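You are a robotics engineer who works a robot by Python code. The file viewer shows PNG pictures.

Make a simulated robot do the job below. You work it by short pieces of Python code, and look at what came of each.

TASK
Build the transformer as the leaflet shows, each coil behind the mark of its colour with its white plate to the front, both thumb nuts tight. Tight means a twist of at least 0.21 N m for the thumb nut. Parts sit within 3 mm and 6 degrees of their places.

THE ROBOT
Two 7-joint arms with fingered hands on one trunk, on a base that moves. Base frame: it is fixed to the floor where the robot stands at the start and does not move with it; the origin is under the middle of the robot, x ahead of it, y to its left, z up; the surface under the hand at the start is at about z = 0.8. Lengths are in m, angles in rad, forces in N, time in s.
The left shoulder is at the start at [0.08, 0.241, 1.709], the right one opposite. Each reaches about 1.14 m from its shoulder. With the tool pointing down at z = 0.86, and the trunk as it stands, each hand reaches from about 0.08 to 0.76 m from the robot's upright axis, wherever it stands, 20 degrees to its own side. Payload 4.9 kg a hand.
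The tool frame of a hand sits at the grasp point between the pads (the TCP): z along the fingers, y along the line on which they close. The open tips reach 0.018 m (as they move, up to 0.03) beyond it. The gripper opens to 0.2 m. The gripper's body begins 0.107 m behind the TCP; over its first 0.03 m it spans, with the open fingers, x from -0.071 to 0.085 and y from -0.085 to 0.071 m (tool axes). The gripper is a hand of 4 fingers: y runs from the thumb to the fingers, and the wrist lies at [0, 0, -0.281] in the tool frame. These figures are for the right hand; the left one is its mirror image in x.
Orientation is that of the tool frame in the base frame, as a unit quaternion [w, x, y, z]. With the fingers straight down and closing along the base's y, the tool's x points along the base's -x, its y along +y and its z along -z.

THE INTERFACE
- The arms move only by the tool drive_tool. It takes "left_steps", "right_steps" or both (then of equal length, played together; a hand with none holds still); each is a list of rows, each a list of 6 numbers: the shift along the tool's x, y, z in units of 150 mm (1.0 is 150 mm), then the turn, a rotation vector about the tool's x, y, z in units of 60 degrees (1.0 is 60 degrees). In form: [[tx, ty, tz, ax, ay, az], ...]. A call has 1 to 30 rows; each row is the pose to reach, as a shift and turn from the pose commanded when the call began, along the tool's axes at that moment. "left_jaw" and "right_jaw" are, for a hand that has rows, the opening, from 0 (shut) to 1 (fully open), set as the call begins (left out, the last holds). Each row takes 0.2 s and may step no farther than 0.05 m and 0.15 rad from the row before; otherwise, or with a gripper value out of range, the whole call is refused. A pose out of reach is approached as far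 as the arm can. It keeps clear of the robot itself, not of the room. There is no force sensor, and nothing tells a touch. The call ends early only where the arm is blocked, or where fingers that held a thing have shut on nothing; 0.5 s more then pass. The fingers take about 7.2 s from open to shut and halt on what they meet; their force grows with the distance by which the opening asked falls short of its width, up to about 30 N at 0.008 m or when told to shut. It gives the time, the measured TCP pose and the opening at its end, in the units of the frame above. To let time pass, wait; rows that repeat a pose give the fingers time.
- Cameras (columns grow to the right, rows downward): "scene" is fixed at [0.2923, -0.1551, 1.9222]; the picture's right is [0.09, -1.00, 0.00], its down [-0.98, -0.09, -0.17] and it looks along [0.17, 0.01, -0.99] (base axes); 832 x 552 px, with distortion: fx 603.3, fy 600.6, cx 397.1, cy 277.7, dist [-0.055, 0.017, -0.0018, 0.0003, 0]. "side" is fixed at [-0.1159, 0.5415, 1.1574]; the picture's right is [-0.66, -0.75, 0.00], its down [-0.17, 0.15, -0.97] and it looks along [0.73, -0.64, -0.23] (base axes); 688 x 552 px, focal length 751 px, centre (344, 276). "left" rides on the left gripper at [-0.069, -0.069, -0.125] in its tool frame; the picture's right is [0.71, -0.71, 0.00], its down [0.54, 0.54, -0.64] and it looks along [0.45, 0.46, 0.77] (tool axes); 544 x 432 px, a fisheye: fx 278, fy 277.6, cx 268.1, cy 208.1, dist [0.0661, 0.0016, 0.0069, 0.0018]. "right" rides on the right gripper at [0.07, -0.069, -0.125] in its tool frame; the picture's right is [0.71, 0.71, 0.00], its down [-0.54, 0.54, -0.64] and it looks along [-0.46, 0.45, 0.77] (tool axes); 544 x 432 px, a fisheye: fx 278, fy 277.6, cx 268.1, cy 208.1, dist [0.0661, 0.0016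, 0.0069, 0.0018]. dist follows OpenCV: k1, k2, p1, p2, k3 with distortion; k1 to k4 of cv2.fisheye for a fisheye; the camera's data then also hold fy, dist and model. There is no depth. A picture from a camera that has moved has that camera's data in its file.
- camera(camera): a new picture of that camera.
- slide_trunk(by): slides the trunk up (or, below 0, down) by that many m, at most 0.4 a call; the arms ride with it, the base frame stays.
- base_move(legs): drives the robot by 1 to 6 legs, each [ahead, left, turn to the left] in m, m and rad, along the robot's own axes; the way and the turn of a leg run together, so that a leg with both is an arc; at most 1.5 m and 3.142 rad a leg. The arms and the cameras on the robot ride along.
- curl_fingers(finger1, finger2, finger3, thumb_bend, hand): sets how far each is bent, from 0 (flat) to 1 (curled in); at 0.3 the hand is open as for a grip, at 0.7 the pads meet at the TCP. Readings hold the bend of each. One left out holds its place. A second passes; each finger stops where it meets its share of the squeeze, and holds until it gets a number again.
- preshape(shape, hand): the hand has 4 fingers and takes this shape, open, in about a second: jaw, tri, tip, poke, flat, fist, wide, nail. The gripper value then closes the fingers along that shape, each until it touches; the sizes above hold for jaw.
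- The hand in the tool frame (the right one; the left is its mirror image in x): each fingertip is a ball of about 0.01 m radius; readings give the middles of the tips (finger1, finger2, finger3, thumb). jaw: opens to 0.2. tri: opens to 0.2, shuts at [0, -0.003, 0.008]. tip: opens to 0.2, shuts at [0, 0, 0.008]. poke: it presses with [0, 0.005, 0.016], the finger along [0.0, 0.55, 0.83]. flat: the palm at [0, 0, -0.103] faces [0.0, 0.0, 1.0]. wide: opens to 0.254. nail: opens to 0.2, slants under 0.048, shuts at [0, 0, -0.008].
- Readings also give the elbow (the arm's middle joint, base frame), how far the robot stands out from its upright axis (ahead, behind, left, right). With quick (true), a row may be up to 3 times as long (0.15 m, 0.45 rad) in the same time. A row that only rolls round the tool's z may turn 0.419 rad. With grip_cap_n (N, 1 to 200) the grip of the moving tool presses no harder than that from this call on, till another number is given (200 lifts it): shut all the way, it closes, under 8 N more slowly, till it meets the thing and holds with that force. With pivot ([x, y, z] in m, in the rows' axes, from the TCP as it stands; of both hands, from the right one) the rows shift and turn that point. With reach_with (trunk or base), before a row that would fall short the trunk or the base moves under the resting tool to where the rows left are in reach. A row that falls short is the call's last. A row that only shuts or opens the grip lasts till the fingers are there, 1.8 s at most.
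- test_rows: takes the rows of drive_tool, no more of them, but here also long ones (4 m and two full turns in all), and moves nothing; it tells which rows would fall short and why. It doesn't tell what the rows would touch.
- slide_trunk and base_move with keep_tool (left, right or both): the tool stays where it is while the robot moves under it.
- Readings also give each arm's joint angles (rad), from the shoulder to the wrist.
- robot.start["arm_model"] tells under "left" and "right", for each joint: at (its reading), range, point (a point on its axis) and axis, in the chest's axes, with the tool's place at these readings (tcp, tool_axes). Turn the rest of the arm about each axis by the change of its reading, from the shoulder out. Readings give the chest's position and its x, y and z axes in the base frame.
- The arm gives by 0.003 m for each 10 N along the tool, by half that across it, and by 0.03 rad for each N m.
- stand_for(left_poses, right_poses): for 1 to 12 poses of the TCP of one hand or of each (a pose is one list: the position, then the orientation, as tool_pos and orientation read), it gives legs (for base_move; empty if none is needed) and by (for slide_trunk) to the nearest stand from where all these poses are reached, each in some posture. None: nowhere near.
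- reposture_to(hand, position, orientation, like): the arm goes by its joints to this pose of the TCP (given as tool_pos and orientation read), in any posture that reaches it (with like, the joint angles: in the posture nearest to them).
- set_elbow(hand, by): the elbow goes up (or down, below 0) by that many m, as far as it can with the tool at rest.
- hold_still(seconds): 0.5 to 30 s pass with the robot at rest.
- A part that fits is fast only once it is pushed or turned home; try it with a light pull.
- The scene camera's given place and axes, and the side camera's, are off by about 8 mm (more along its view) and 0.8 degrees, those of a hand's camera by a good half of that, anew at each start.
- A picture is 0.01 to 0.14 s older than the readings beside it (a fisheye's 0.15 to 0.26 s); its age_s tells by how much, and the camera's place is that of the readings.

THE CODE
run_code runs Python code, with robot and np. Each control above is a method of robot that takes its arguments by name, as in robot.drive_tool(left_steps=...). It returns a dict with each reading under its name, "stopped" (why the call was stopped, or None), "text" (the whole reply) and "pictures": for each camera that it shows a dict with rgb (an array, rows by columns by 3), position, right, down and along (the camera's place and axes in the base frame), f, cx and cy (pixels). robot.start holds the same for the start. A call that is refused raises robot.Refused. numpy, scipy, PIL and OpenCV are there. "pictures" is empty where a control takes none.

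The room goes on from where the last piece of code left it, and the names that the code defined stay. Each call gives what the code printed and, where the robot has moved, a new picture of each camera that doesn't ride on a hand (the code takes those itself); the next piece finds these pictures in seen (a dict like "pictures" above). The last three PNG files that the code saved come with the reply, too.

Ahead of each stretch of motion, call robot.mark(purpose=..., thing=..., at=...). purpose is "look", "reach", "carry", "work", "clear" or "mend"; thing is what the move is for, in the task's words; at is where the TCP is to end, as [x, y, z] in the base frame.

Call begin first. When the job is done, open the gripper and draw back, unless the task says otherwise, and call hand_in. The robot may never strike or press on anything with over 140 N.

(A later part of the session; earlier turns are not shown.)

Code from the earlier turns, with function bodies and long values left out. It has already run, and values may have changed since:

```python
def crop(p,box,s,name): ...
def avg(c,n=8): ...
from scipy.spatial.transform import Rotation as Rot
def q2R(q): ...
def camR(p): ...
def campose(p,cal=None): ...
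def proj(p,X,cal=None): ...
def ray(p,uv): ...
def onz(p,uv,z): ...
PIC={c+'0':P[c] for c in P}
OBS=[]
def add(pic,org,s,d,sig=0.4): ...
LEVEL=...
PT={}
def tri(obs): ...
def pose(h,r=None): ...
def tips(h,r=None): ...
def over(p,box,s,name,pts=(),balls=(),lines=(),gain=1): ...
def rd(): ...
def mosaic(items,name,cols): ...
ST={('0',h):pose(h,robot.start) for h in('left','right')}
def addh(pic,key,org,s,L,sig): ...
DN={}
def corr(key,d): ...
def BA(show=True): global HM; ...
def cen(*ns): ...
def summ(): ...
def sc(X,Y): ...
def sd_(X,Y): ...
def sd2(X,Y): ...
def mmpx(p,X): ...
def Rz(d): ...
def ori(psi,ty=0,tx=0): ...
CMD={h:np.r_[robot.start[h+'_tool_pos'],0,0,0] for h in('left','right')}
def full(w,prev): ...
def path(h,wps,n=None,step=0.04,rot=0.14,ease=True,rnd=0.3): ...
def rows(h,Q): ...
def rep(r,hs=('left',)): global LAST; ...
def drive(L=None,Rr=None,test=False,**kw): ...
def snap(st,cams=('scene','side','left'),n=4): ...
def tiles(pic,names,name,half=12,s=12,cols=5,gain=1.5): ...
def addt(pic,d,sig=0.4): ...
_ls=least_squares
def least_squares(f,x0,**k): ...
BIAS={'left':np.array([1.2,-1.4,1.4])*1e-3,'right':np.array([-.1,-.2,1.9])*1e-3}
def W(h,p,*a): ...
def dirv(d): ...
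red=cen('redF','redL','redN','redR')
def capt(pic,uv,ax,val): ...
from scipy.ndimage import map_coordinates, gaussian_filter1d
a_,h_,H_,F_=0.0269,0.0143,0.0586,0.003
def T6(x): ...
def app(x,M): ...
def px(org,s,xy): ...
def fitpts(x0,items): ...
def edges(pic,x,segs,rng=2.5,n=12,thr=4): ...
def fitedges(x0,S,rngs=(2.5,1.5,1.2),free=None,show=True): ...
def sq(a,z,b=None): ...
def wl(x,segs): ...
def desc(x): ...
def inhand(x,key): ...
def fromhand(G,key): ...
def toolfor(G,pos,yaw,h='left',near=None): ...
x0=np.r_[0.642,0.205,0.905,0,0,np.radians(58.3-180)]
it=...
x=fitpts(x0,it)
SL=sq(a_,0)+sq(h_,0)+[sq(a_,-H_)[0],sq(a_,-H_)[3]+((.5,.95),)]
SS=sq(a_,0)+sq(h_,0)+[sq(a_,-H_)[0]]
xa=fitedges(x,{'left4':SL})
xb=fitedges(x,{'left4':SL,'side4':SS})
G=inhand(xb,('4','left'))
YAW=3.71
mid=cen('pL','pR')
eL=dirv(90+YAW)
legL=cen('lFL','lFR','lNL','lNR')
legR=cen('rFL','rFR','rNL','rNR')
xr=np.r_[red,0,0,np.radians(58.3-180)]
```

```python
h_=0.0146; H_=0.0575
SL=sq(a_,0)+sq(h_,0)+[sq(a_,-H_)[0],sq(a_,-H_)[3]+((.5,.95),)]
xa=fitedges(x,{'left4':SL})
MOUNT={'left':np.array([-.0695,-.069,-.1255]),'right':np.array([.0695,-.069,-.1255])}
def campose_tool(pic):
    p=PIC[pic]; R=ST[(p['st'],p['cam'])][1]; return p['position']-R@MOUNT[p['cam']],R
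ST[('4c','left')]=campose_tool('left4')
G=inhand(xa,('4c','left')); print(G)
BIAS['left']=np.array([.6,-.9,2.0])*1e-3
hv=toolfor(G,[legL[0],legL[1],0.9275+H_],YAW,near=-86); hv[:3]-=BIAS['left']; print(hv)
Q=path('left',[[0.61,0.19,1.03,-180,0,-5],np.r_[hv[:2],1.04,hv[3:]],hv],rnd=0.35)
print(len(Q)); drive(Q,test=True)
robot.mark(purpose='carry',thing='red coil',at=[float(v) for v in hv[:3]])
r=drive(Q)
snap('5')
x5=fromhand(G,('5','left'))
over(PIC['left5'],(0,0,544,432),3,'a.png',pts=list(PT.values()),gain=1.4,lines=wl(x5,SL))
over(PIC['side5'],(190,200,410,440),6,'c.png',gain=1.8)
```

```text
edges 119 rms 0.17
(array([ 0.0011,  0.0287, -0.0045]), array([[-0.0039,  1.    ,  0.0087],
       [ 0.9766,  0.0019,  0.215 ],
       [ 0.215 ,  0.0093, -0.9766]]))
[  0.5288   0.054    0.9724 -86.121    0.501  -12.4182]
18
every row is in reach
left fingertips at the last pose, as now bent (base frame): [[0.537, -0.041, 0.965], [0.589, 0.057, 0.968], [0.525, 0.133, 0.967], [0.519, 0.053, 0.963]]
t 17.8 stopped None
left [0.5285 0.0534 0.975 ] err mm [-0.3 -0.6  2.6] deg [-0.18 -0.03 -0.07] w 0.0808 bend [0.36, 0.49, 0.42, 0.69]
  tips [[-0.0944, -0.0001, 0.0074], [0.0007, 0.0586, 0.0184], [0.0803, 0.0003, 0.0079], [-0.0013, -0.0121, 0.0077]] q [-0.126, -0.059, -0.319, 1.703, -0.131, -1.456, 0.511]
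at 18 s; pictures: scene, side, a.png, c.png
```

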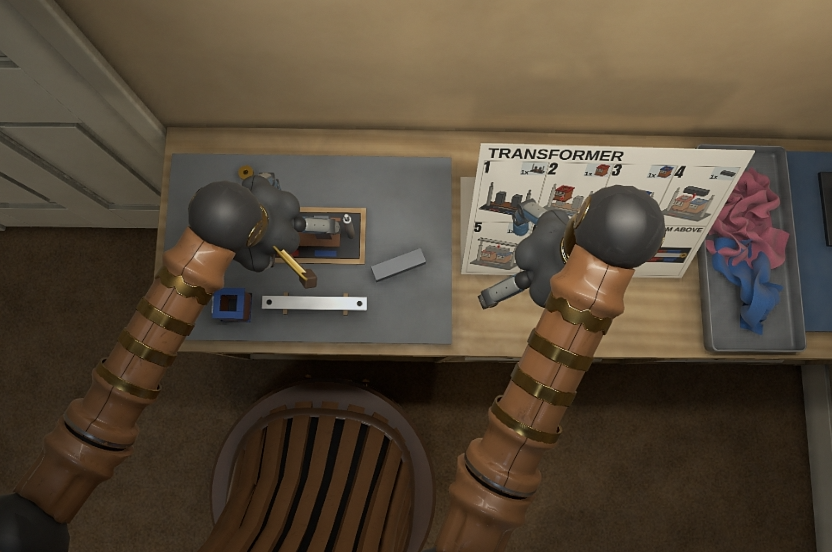

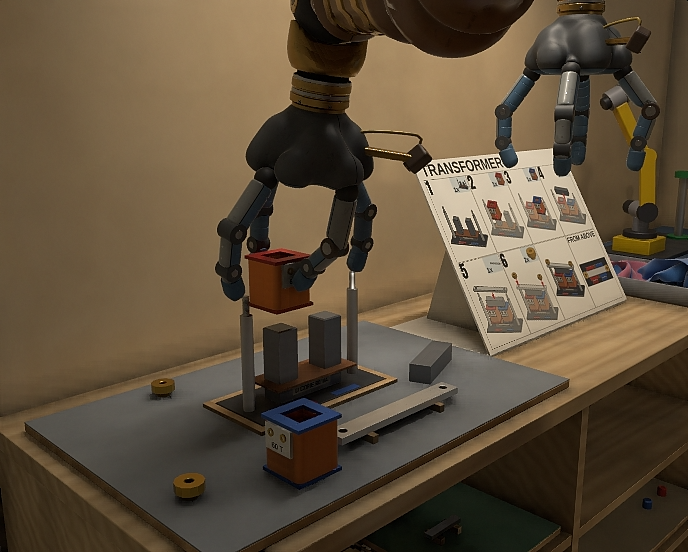

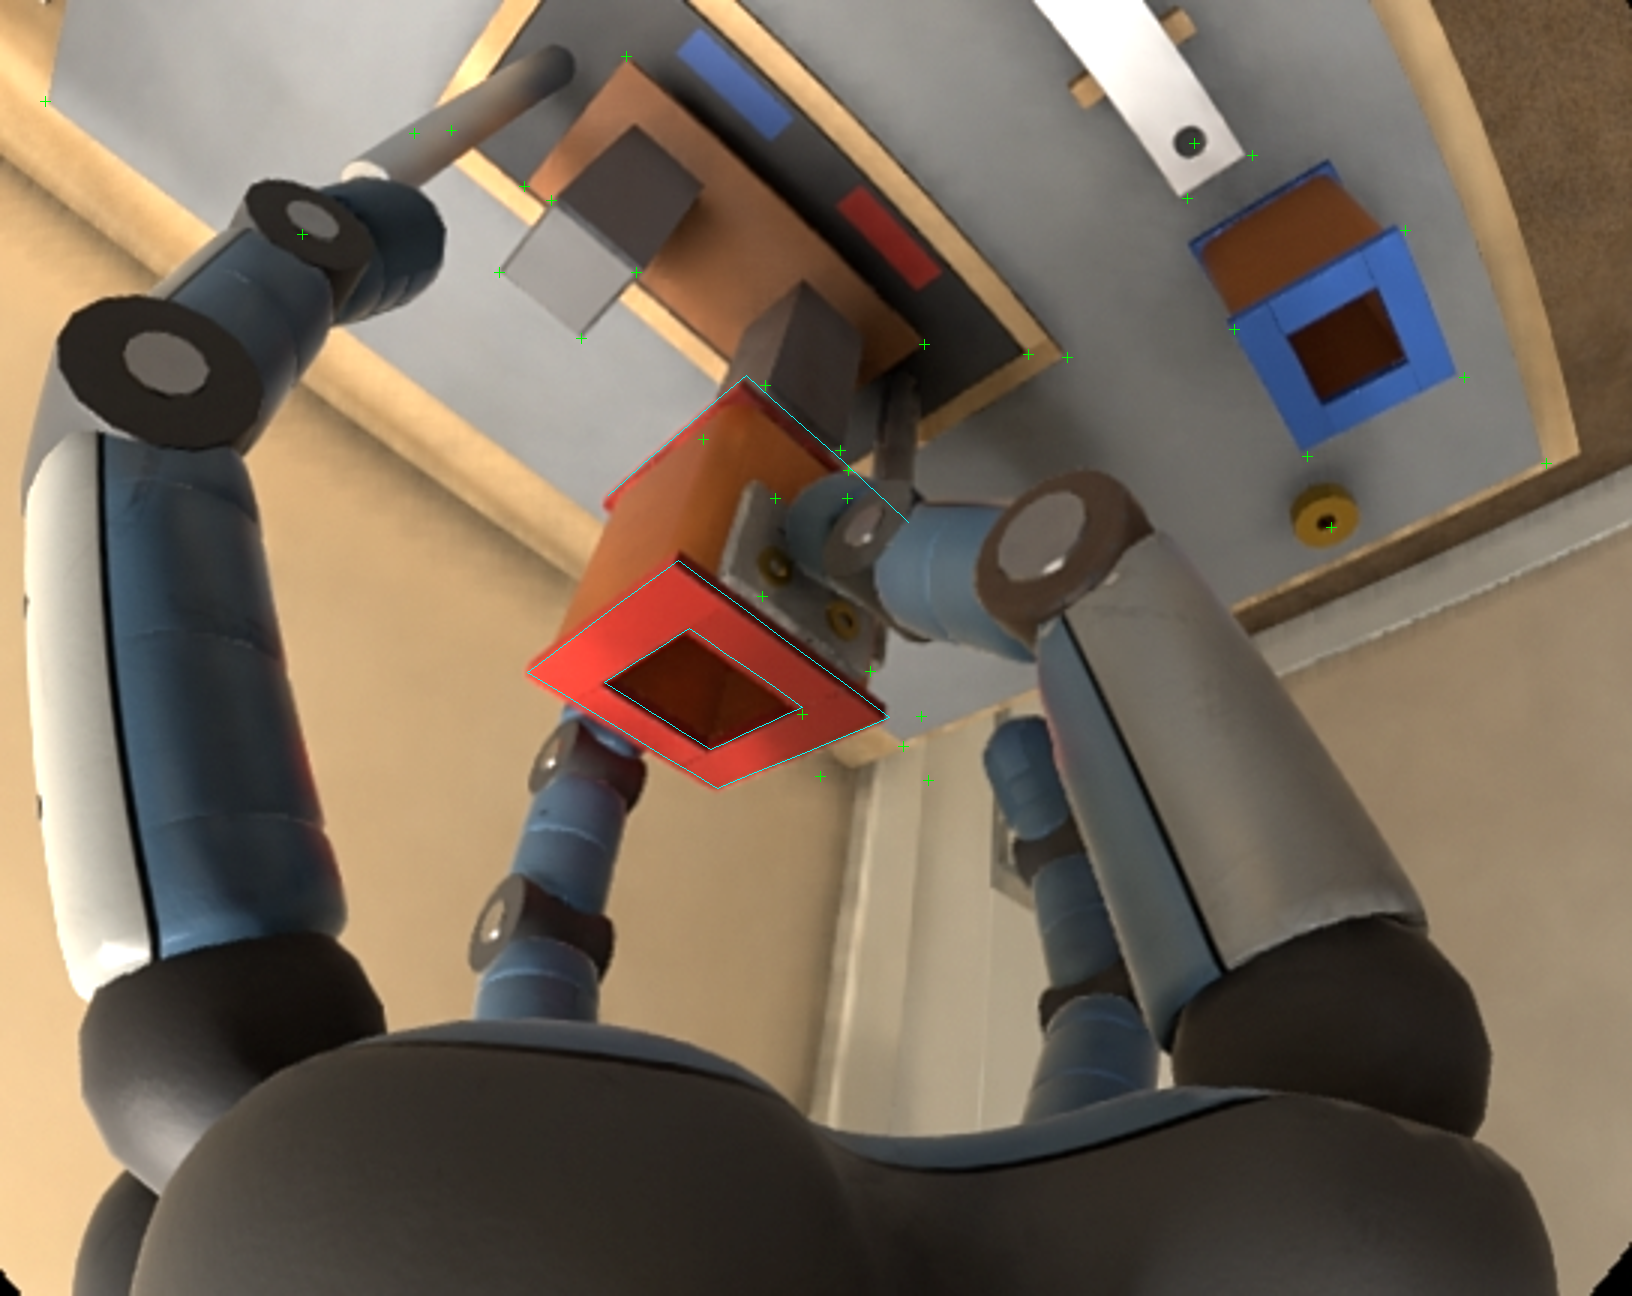

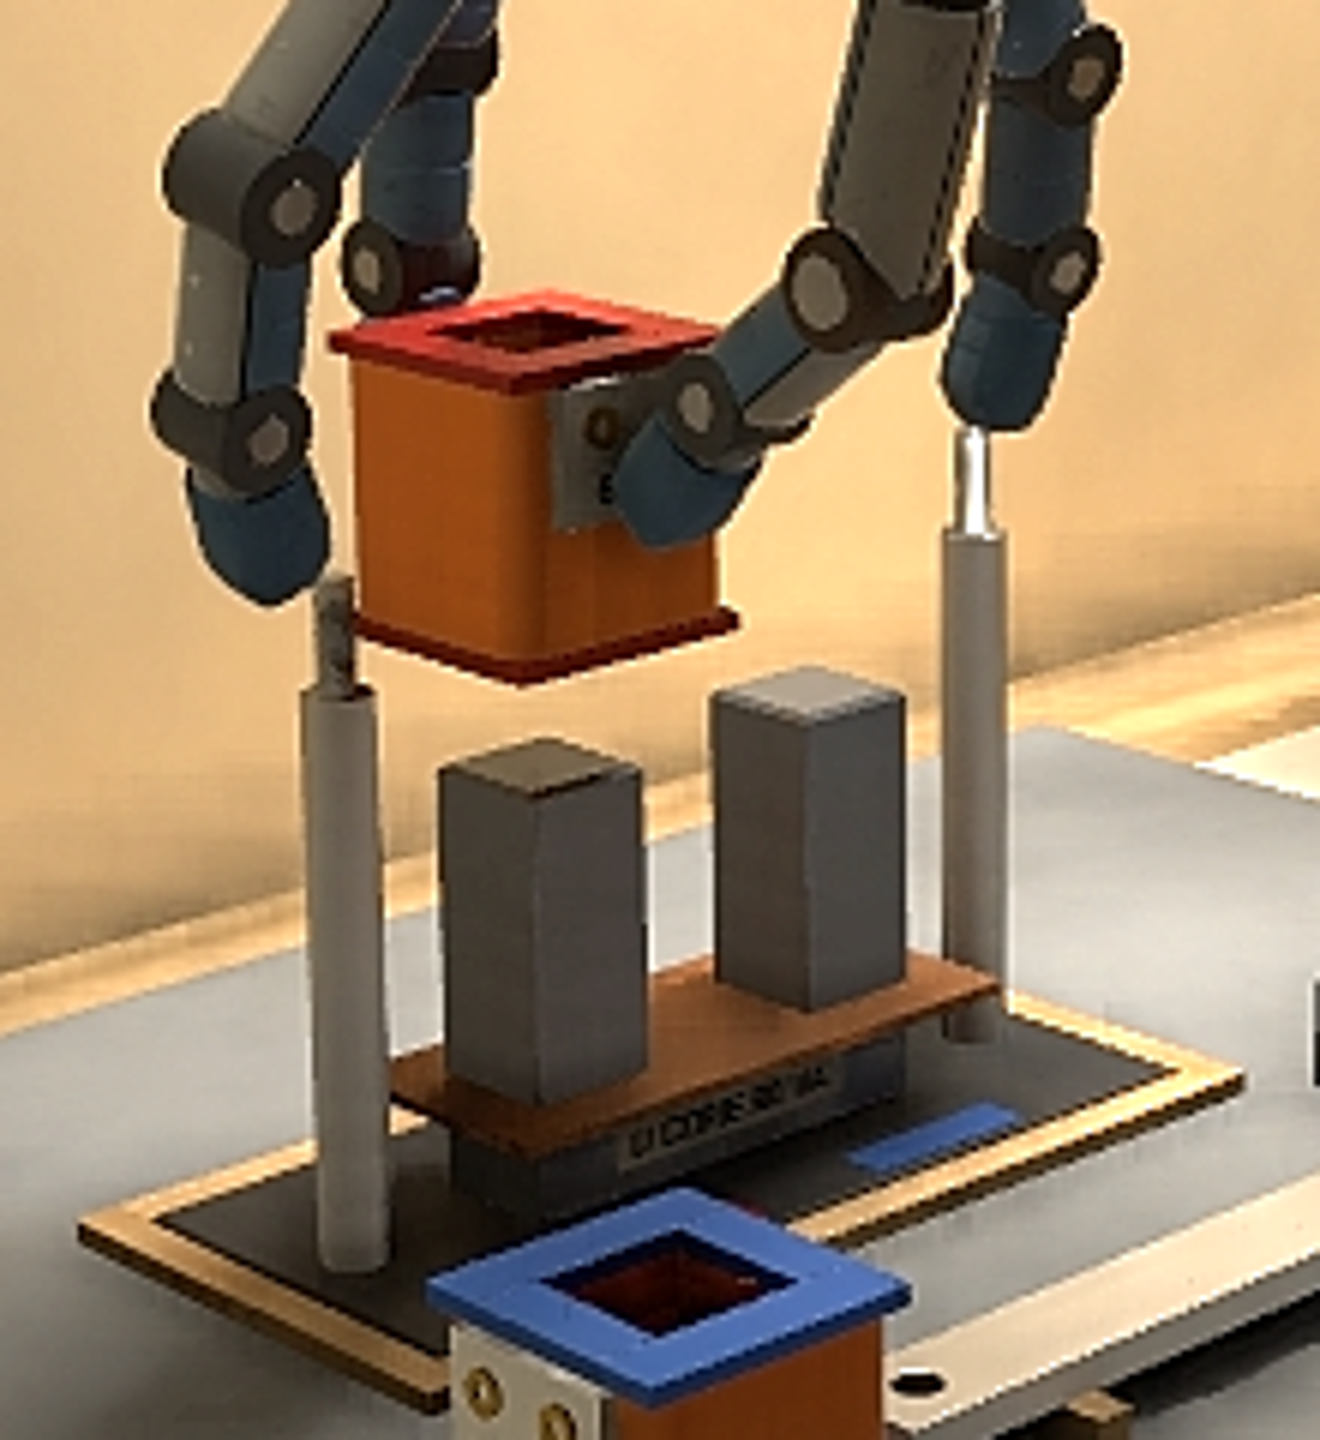

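```python
Rc=Rz(YAW)
def core(x,y,z): return np.r_[(mid+Rc@[x,y,0])[:2],z]
for n,(x_,y_) in dict(lbNR=(-.0135,.0214),lbNL=(-.0135,.0484),rbNR=(-.0135,-.0484),rbNL=(-.0135,-.0214)).items(): PT[n]=core(x_,y_,.8405)
tiles('left5',['rFL','rFR','rNL','rNR','shNR','shNL','shFR','lbNR','lbNL','rbNR','rbNL','frNL','fiNL','hL','barFL','barNL','bFL','bFR','bNL','bNR','nB','bdFR','bdNL','bdFL'],'a.png',gain=1.3)
tiles('side5',['lbNR','lbNL','rbNR','rbNL','shNR','shNL','pL','pR'],'b.png',gain=2)
```

```text
at 18 s; pictures: a.png, b.png
```

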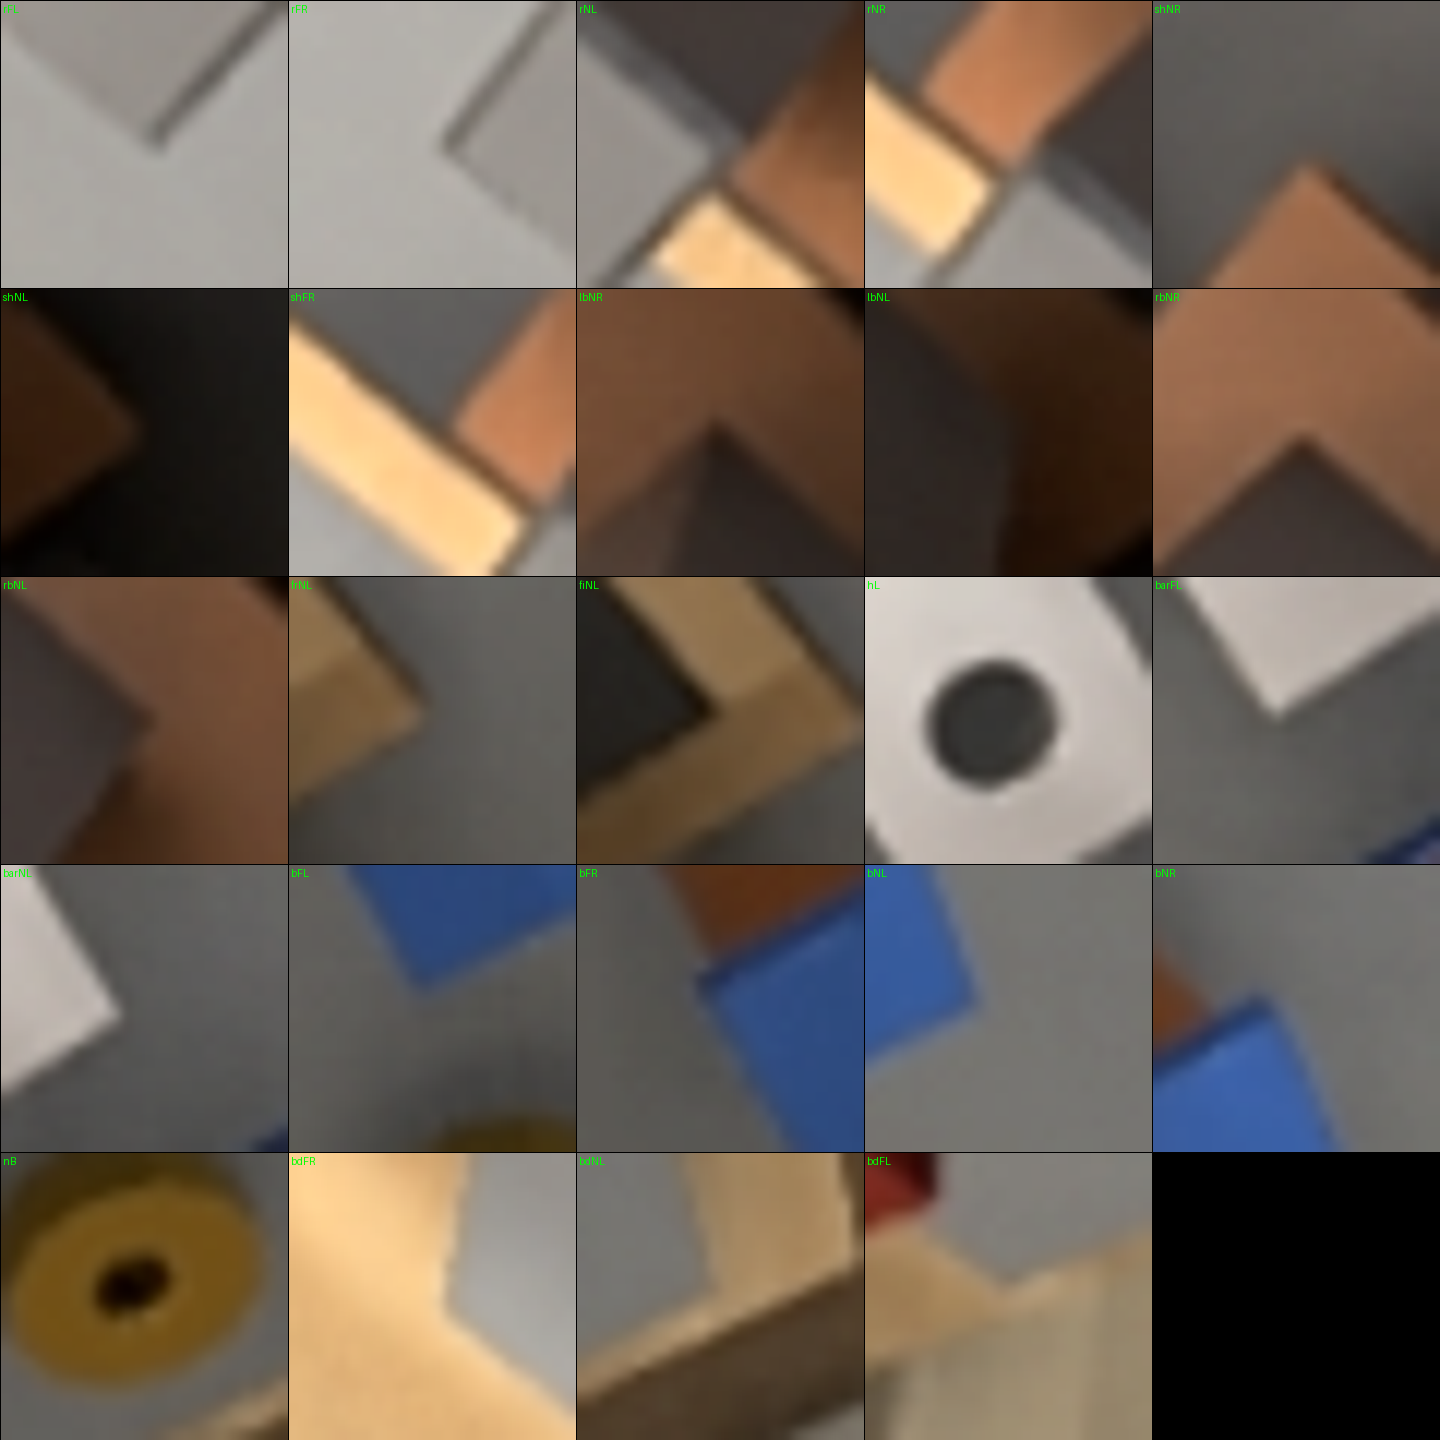

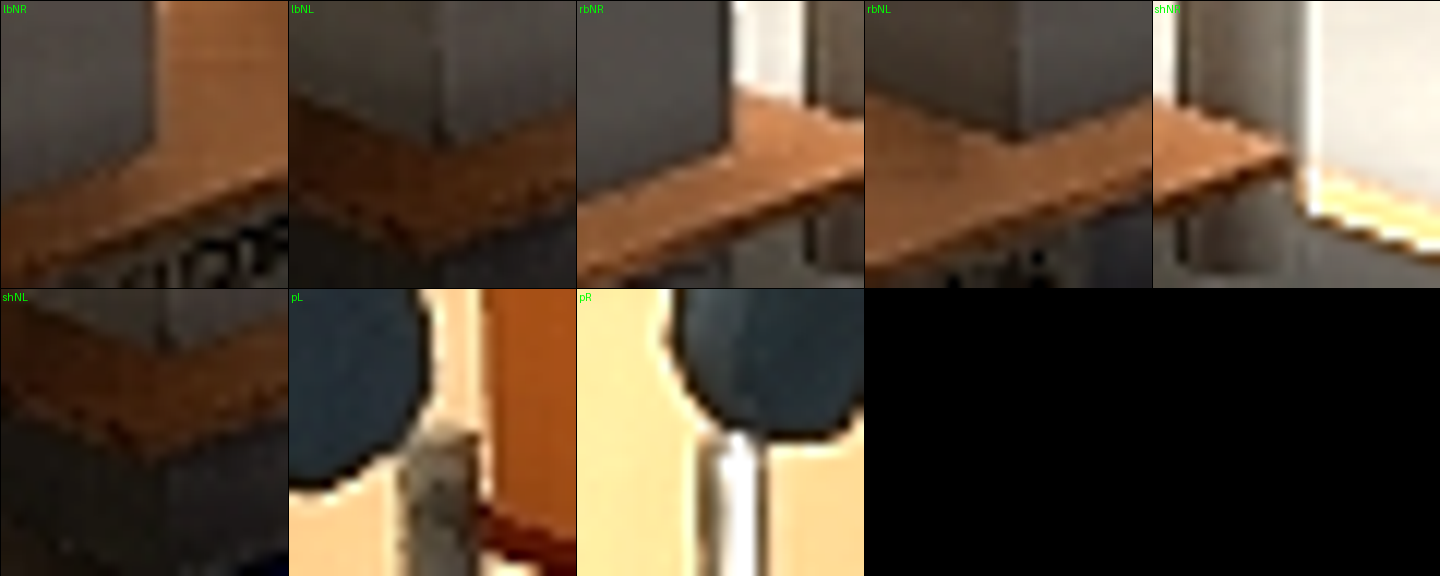

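```python
addt('left5',dict(rFL=(157,155),rFR=(438,146),rNL=(742,146),rNR=(1034,145),shNR=(1306,164),shNL=(139,432),shFR=(448,428),lbNR=(716,419),lbNL=(1019,422),rbNR=(1304,433),rbNL=(155,718),frNL=(428,723),fiNL=(724,713),hL=(991,724),barFL=(1275,719),barNL=(122,1016),bFL=(425,996),bFR=(702,1000),bNL=(982,1010),bNR=(1278,1017),nB=(133,1286),bdFR=(440,1312),bdNL=(717,1293),bdFL=(1005,1288)),0.4)
addt('side5',dict(lbNR=(157,147),lbNL=(443,152),rbNR=(733,147),rbNL=(1018,143)),0.4)
LEVEL[4]+=['lbNR','lbNL','rbNR','rbNL']
RM={h:Rot.from_matrix([ST[(p['st'],h)][1].T@camR(p) for p in PIC.values() if p['cam']==h]).mean().as_matrix() for h in('left','right')}
def fuse(k):
    p=PIC[k]; h=p['cam']
    if h not in RM or p.get('fused'): return
    t,R=ST[(p['st'],h)]
    R=Rot.from_matrix([R,camR(p)@RM[h].T]).mean().as_matrix()
    t=(t+p['position']-R@MOUNT[h])/2
    ST[(p['st'],h)]=(t,R); p['fused']=True; setpose(k,t,R)
def setpose(k,t,R):
    p=PIC[k]; h=p['cam']; p['position']=t+R@MOUNT[h]; p['R0']=R@RM[h]; p['tool']=(t,R)
for k in PIC: fuse(k)
def least_squares(f,x0,**k):
    if k.get('max_nfev')!=15: return _ls(f,x0,**k)
    def g(x):
        r=f(x); nl=NL_[0]+3; nk=NK_[0]
        blk=r[len(r)-nl-6*nk:len(r)-nl].reshape(-1,6); blk[:,:3]*=0.3/0.8; blk[:,3:]*=0.75
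        return np.r_[r,(x[26]+0.018)/0.0005]
    return _ls(g,x0,**k)
NL_=[0];NK_=[0]
def BA2(show):
    cnt={}
    for o in OBS: cnt[o[1]]=cnt.get(o[1],0)+1
    NL_[0]=sum(cnt.get(n,0)>1 for L in LEVEL for n in L)
    ks={o[0] for o in OBS if PIC[o[0]]['cam'] in RM}; NK_[0]=len(ks)
    for k in ks: fuse(k); setpose(k,*ST[(PIC[k]['st'],PIC[k]['cam'])])
    BA(show)
    for k in ks:
        key=(PIC[k]['st'],PIC[k]['cam']); t,Q,d=corr(key,DN[key]); setpose(k,t+d,Q@ST[key][1])
BA2(['pL','pR','nA','nB','hL','hR','bdFL','shNL']); summ()
mid=cen('pL','pR')
for n in ['lbNR','lbNL','rbNR','rbNL','rFL','rFR','rNL','rNR','lFL','lFR','lNL','lNR','shNR','shNL','shFR','frNL','fiNL','frFR','fiFR']: print(n,Rc.T@(PT[n]-[mid[0],mid[1],0])*1000)
SS5=sq(a_,0)[1:3]+[sq(a_,0)[0]+((.3,.9),),sq(a_,0)[3]+((.1,.7),)]+sq(h_,0)+[sq(a_,-H_)[2]+((.25,.9),),sq(a_,-H_)[3]]
x5=fitedges(fromhand(G,('5','left')),{'left5':SL},rngs=(3,2,1.2)); desc(x5)
def rel(x,y0):
    for z in(0,-H_): print(' rel',Rc.T@(app(x,[0,0,z])[0]-core(0,y0,0))*1000)
rel(x5,.0349)
x5b=fitedges(x5,{'left5':SL,'side5':SS5},rngs=(1.5,1.2)); desc(x5b); rel(x5b,.0349)
over(PIC['side5'],(230,230,350,400),8,'c.png',gain=1.8,lines=wl(x5b,SS5)+wl(x5b,sq(h_,-H_-.026)))
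```

```text
scene [ 0.0018 -0.004   0.01    0.0018  0.0118  0.0086] [0.0027 0.0028 0.0022 0.0026 0.0025 0.0015]
side [-0.0027 -0.0054  0.0067 -0.005  -0.005   0.0017] [0.0012 0.0011 0.0016 0.0011 0.0013 0.0009]
left [ 0.002  -0.0005  0.0008 -0.0019  0.0033 -0.0027] [0.0003 0.0004 0.0006 0.0015 0.0014 0.0011]
right [-0.0033  0.0032 -0.0069  0.0015  0.0015 -0.0036] [0.0003 0.0005 0.0006 0.0017 0.0019 0.0015]
[ 0.1069  0.0102 -0.0179  0.0931  0.011  -0.0572  0.093   0.0115 -0.0571] [0.0003 0.0002 0.0005 0.0003 0.0002 0.0006 0.0003 0.0003 0.0006]
('0', 'left') [ 0.0001  0.     -0.0002  0.0003 -0.0003  0.0005]
('0', 'right') [ 0.      0.0001  0.0002  0.0004 -0.0001 -0.0001]
('1', 'left') [-0.0001  0.0002 -0.0006  0.0006  0.0001 -0.0003]
('1', 'right') [-0.0002 -0.0002 -0.0005 -0.0007  0.0005 -0.    ]
('5', 'left') [-0.     -0.0001  0.0011  0.002   0.0001  0.0003]
scene0 rms 0.3 []
side0 rms 0.35 []
right0 rms 0.56 []
left0 rms 0.37 []
left1 rms 0.34 []
right1 rms 0.52 []
left5 rms 0.31 []
side5 rms 0.2 []
hand marks [0.1 0.3 0.3 0.2 0.6 0.5 0.1 0.3 0.3 0.4 0.8 0.1 1.3 0.3 0.3 0.2 0.8 0.8 0.6 0.1 0.6 0.5 0.7 0.6]
pL [0.5536 0.1032 0.9483] [0.0008 0.0006 0.0008]
pR [ 0.5642 -0.0603  0.9483] [0.0006 0.0006 0.0008]
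nA [0.6684 0.149  0.8266] [0.0006 0.0006 0.0009]
nB [0.4405 0.2439 0.8266] [0.0006 0.0006 0.0009]
hL [0.4253 0.0758 0.8274] [0.0006 0.0005 0.0009]
hR [ 0.4355 -0.0879  0.8273] [0.0006 0.0007 0.0009]
bdFL [0.7012 0.3007 0.8101] [0.0007 0.0007 0.001 ]
shNL [0.5274 0.0818 0.8405] [0.0006 0.0005 0.0009]
legL [0.5565 0.056  0.9015] legR [ 0.5608 -0.0135  0.9015] mid posts [0.5589 0.0215 0.9483]
posts 0.16383442220798913 3.6918938658117737
frame 0.21634555689436505 3.652577115472456
red [0.6605 0.2244 0.8685] blue [0.4129 0.138  0.8685] yoke [ 0.5129 -0.1526  0.8337]
lbNR [-13.857   20.8375 840.5931]
lbNL [-14.161   48.4812 840.5935]
rbNR [-14.1647 -48.8681 840.618 ]
rbNL [-14.285  -21.2025 840.6392]
rFL [ 12.9904 -21.1226 901.5752]
rFR [ 12.7887 -48.55   901.6015]
rNL [-13.7253 -21.838  901.4737]
rNR [-13.6529 -48.6304 901.4586]
lFL [ 12.8316  48.3861 901.5126]
lFR [ 12.9774  21.3426 901.5812]
lNL [-13.64    47.8218 901.5291]
lNR [-13.0139  20.8504 901.4456]
shNR [-27.6142 -62.9245 840.558 ]
shNL [-27.5394  62.279  840.5427]
shFR [ 26.2839 -62.9996 840.5732]
frNL [-54.0996 107.6575 815.5525]
fiNL [-44.2374  98.2962 815.5245]
frFR [  53.5776 -108.8372  815.5446]
fiFR [ 43.046  -98.1189 815.554 ]
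edges 120 rms 0.27
pos [0.5554 0.0556 0.9886] yaw 3.91 axis lean x,y deg [ 0.1  -0.21]
 rel [ -1.3115  -0.5568 988.5701]
 rel [ -1.3951  -0.3371 931.0706]
edges 193 rms 0.52
pos [0.5567 0.0567 0.9872] yaw 3.43 axis lean x,y deg [ 0.13 -0.26]
 rel [  0.0777   0.3582 987.2466]
 rel [ -0.0402   0.6264 929.7473]
at 18 s; pictures: c.png
```

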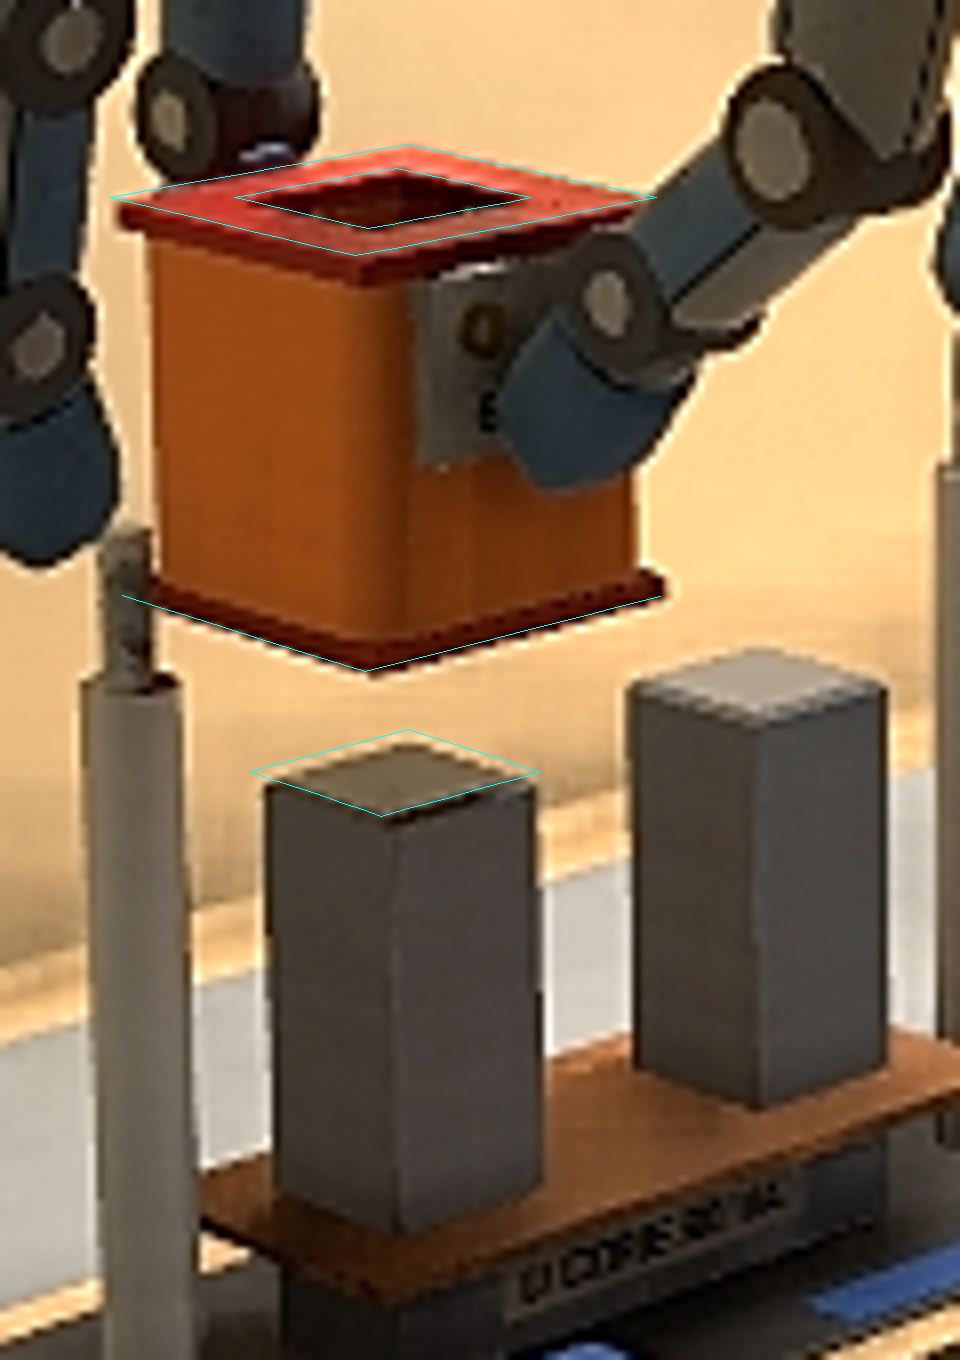

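```python
def dmove(h,d,n,dang=(0,0,0),**kw):
    Q=path(h,[np.r_[CMD[h][:3]+d,CMD[h][3:]+dang]],n=n)
    return drive(Q if h=='left' else None,Q if h=='right' else None,**kw)
def prof(h,d,fr,dang=(0,0,0),**kw):
    # sideways part and turn at once, the height by the given fractions
    c=CMD[h]; Q=np.array([np.r_[c[:2]+np.array(d[:2])*min(1,(i+1)/2),c[2]+d[2]*f,c[3:]+np.array(dang)*min(1,(i+1)/2)] for i,f in enumerate(fr)])
    return drive(Q if h=='left' else None,Q if h=='right' else None,**kw)
ST[('5c','left')]=PIC['left5']['tool']; G=inhand(x5b,('5c','left'))
r=prof('left',Rc@[-.0003,-.0007,-.034],[.2,.45,.65,.78,.87,.94,1])
snap('6'); fuse('left6')
x6=fromhand(G,('6','left')); rel(x6,.0349)
over(PIC['left6'],(130,0,400,290),4,'a.png',gain=1.4,lines=wl(x6,SL))
over(PIC['side6'],(210,230,380,420),7,'c.png',gain=1.8,lines=wl(x6,SS5))
```

```text
t 19.7 stopped None
left [0.529  0.0527 0.9402] err mm [ 0.5 -0.6  1.8] deg [-0.17 -0.36 -0.07] w 0.0812 bend [0.36, 0.49, 0.42, 0.7]
  tips [[-0.0944, -0.0001, 0.0074], [0.0001, 0.0554, 0.0187], [0.0803, 0.0003, 0.0079], [0.0002, -0.0146, 0.0111]] q [-0.127, -0.058, -0.321, 1.614, -0.134, -1.367, 0.525]
 rel [  0.3281  -0.4119 951.5423]
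 rel [  0.493   -0.2951 894.0427]
at 20 s; pictures: scene, side, a.png, c.png
```

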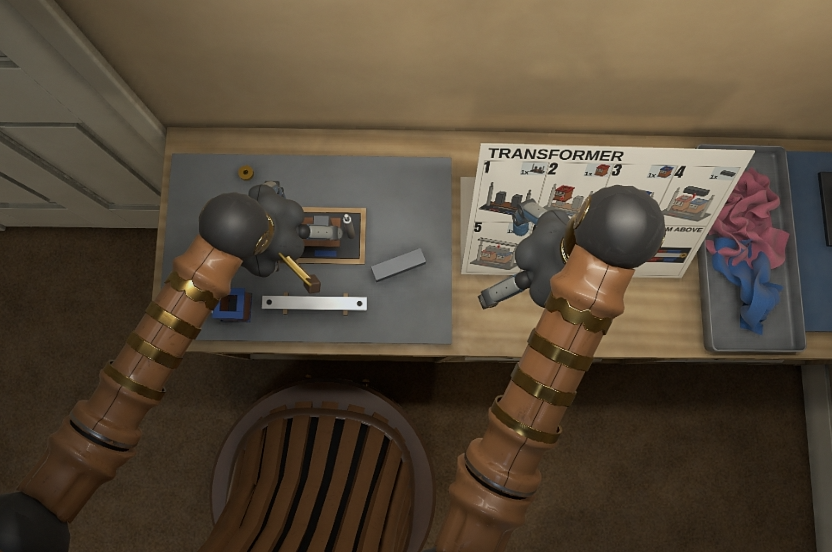

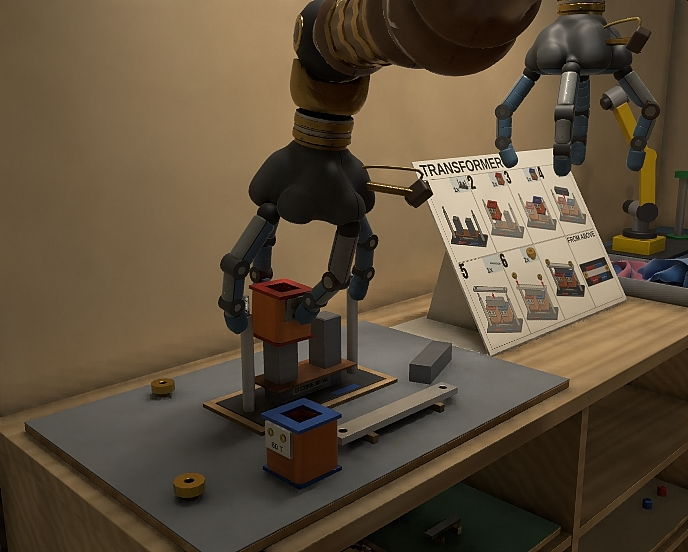

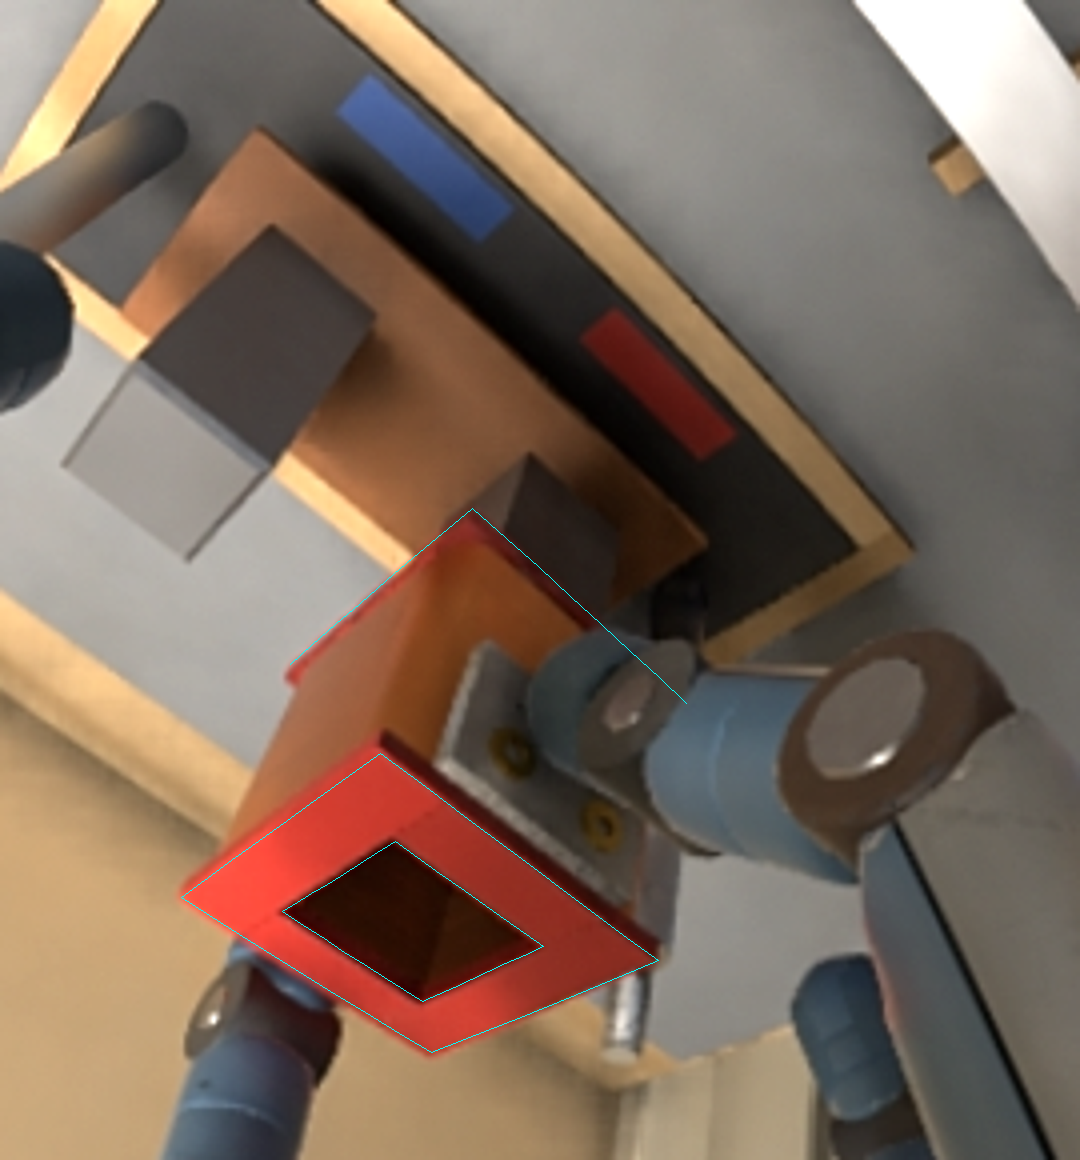

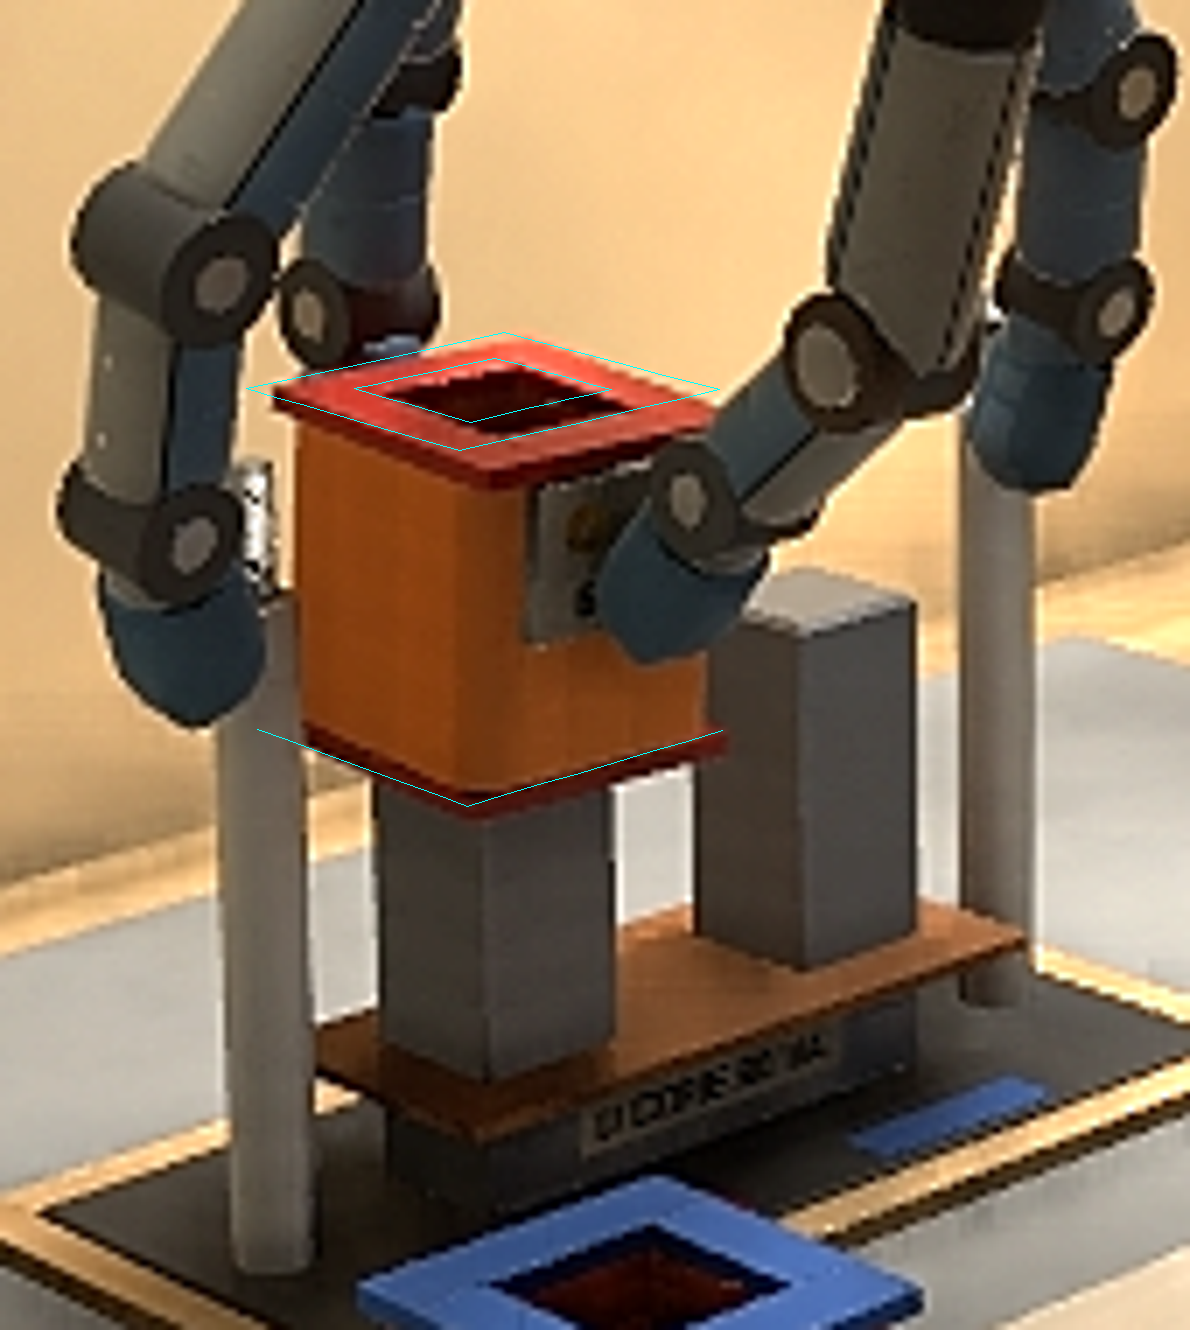

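```python
snap('7'); fuse('left7')
it=[('side7',[(a_,a_,0),(-a_,a_,0),(a_,-a_,0),(-a_,a_,-H_),(-a_,-a_,-H_)],px((210,230),7,[(270,390),(487,470),(527,337),(478,822),(728,748)]))]
over(PIC['left7'],(130,0,400,290),4,'a.png',gain=1.4,lines=wl(x6,SL))
over(PIC['side7'],(210,230,380,420),7,'c.png',gain=1.8,lines=wl(x6,SS5))
print(np.abs(PIC['left7']['rgb'].astype(float)-PIC['left6']['rgb']).mean(),np.abs(PIC['side7']['rgb'].astype(float)-PIC['side6']['rgb']).mean())
```

```text
1.689966582697894 0.4236304207392428
at 20 s; pictures: a.png, c.png
```

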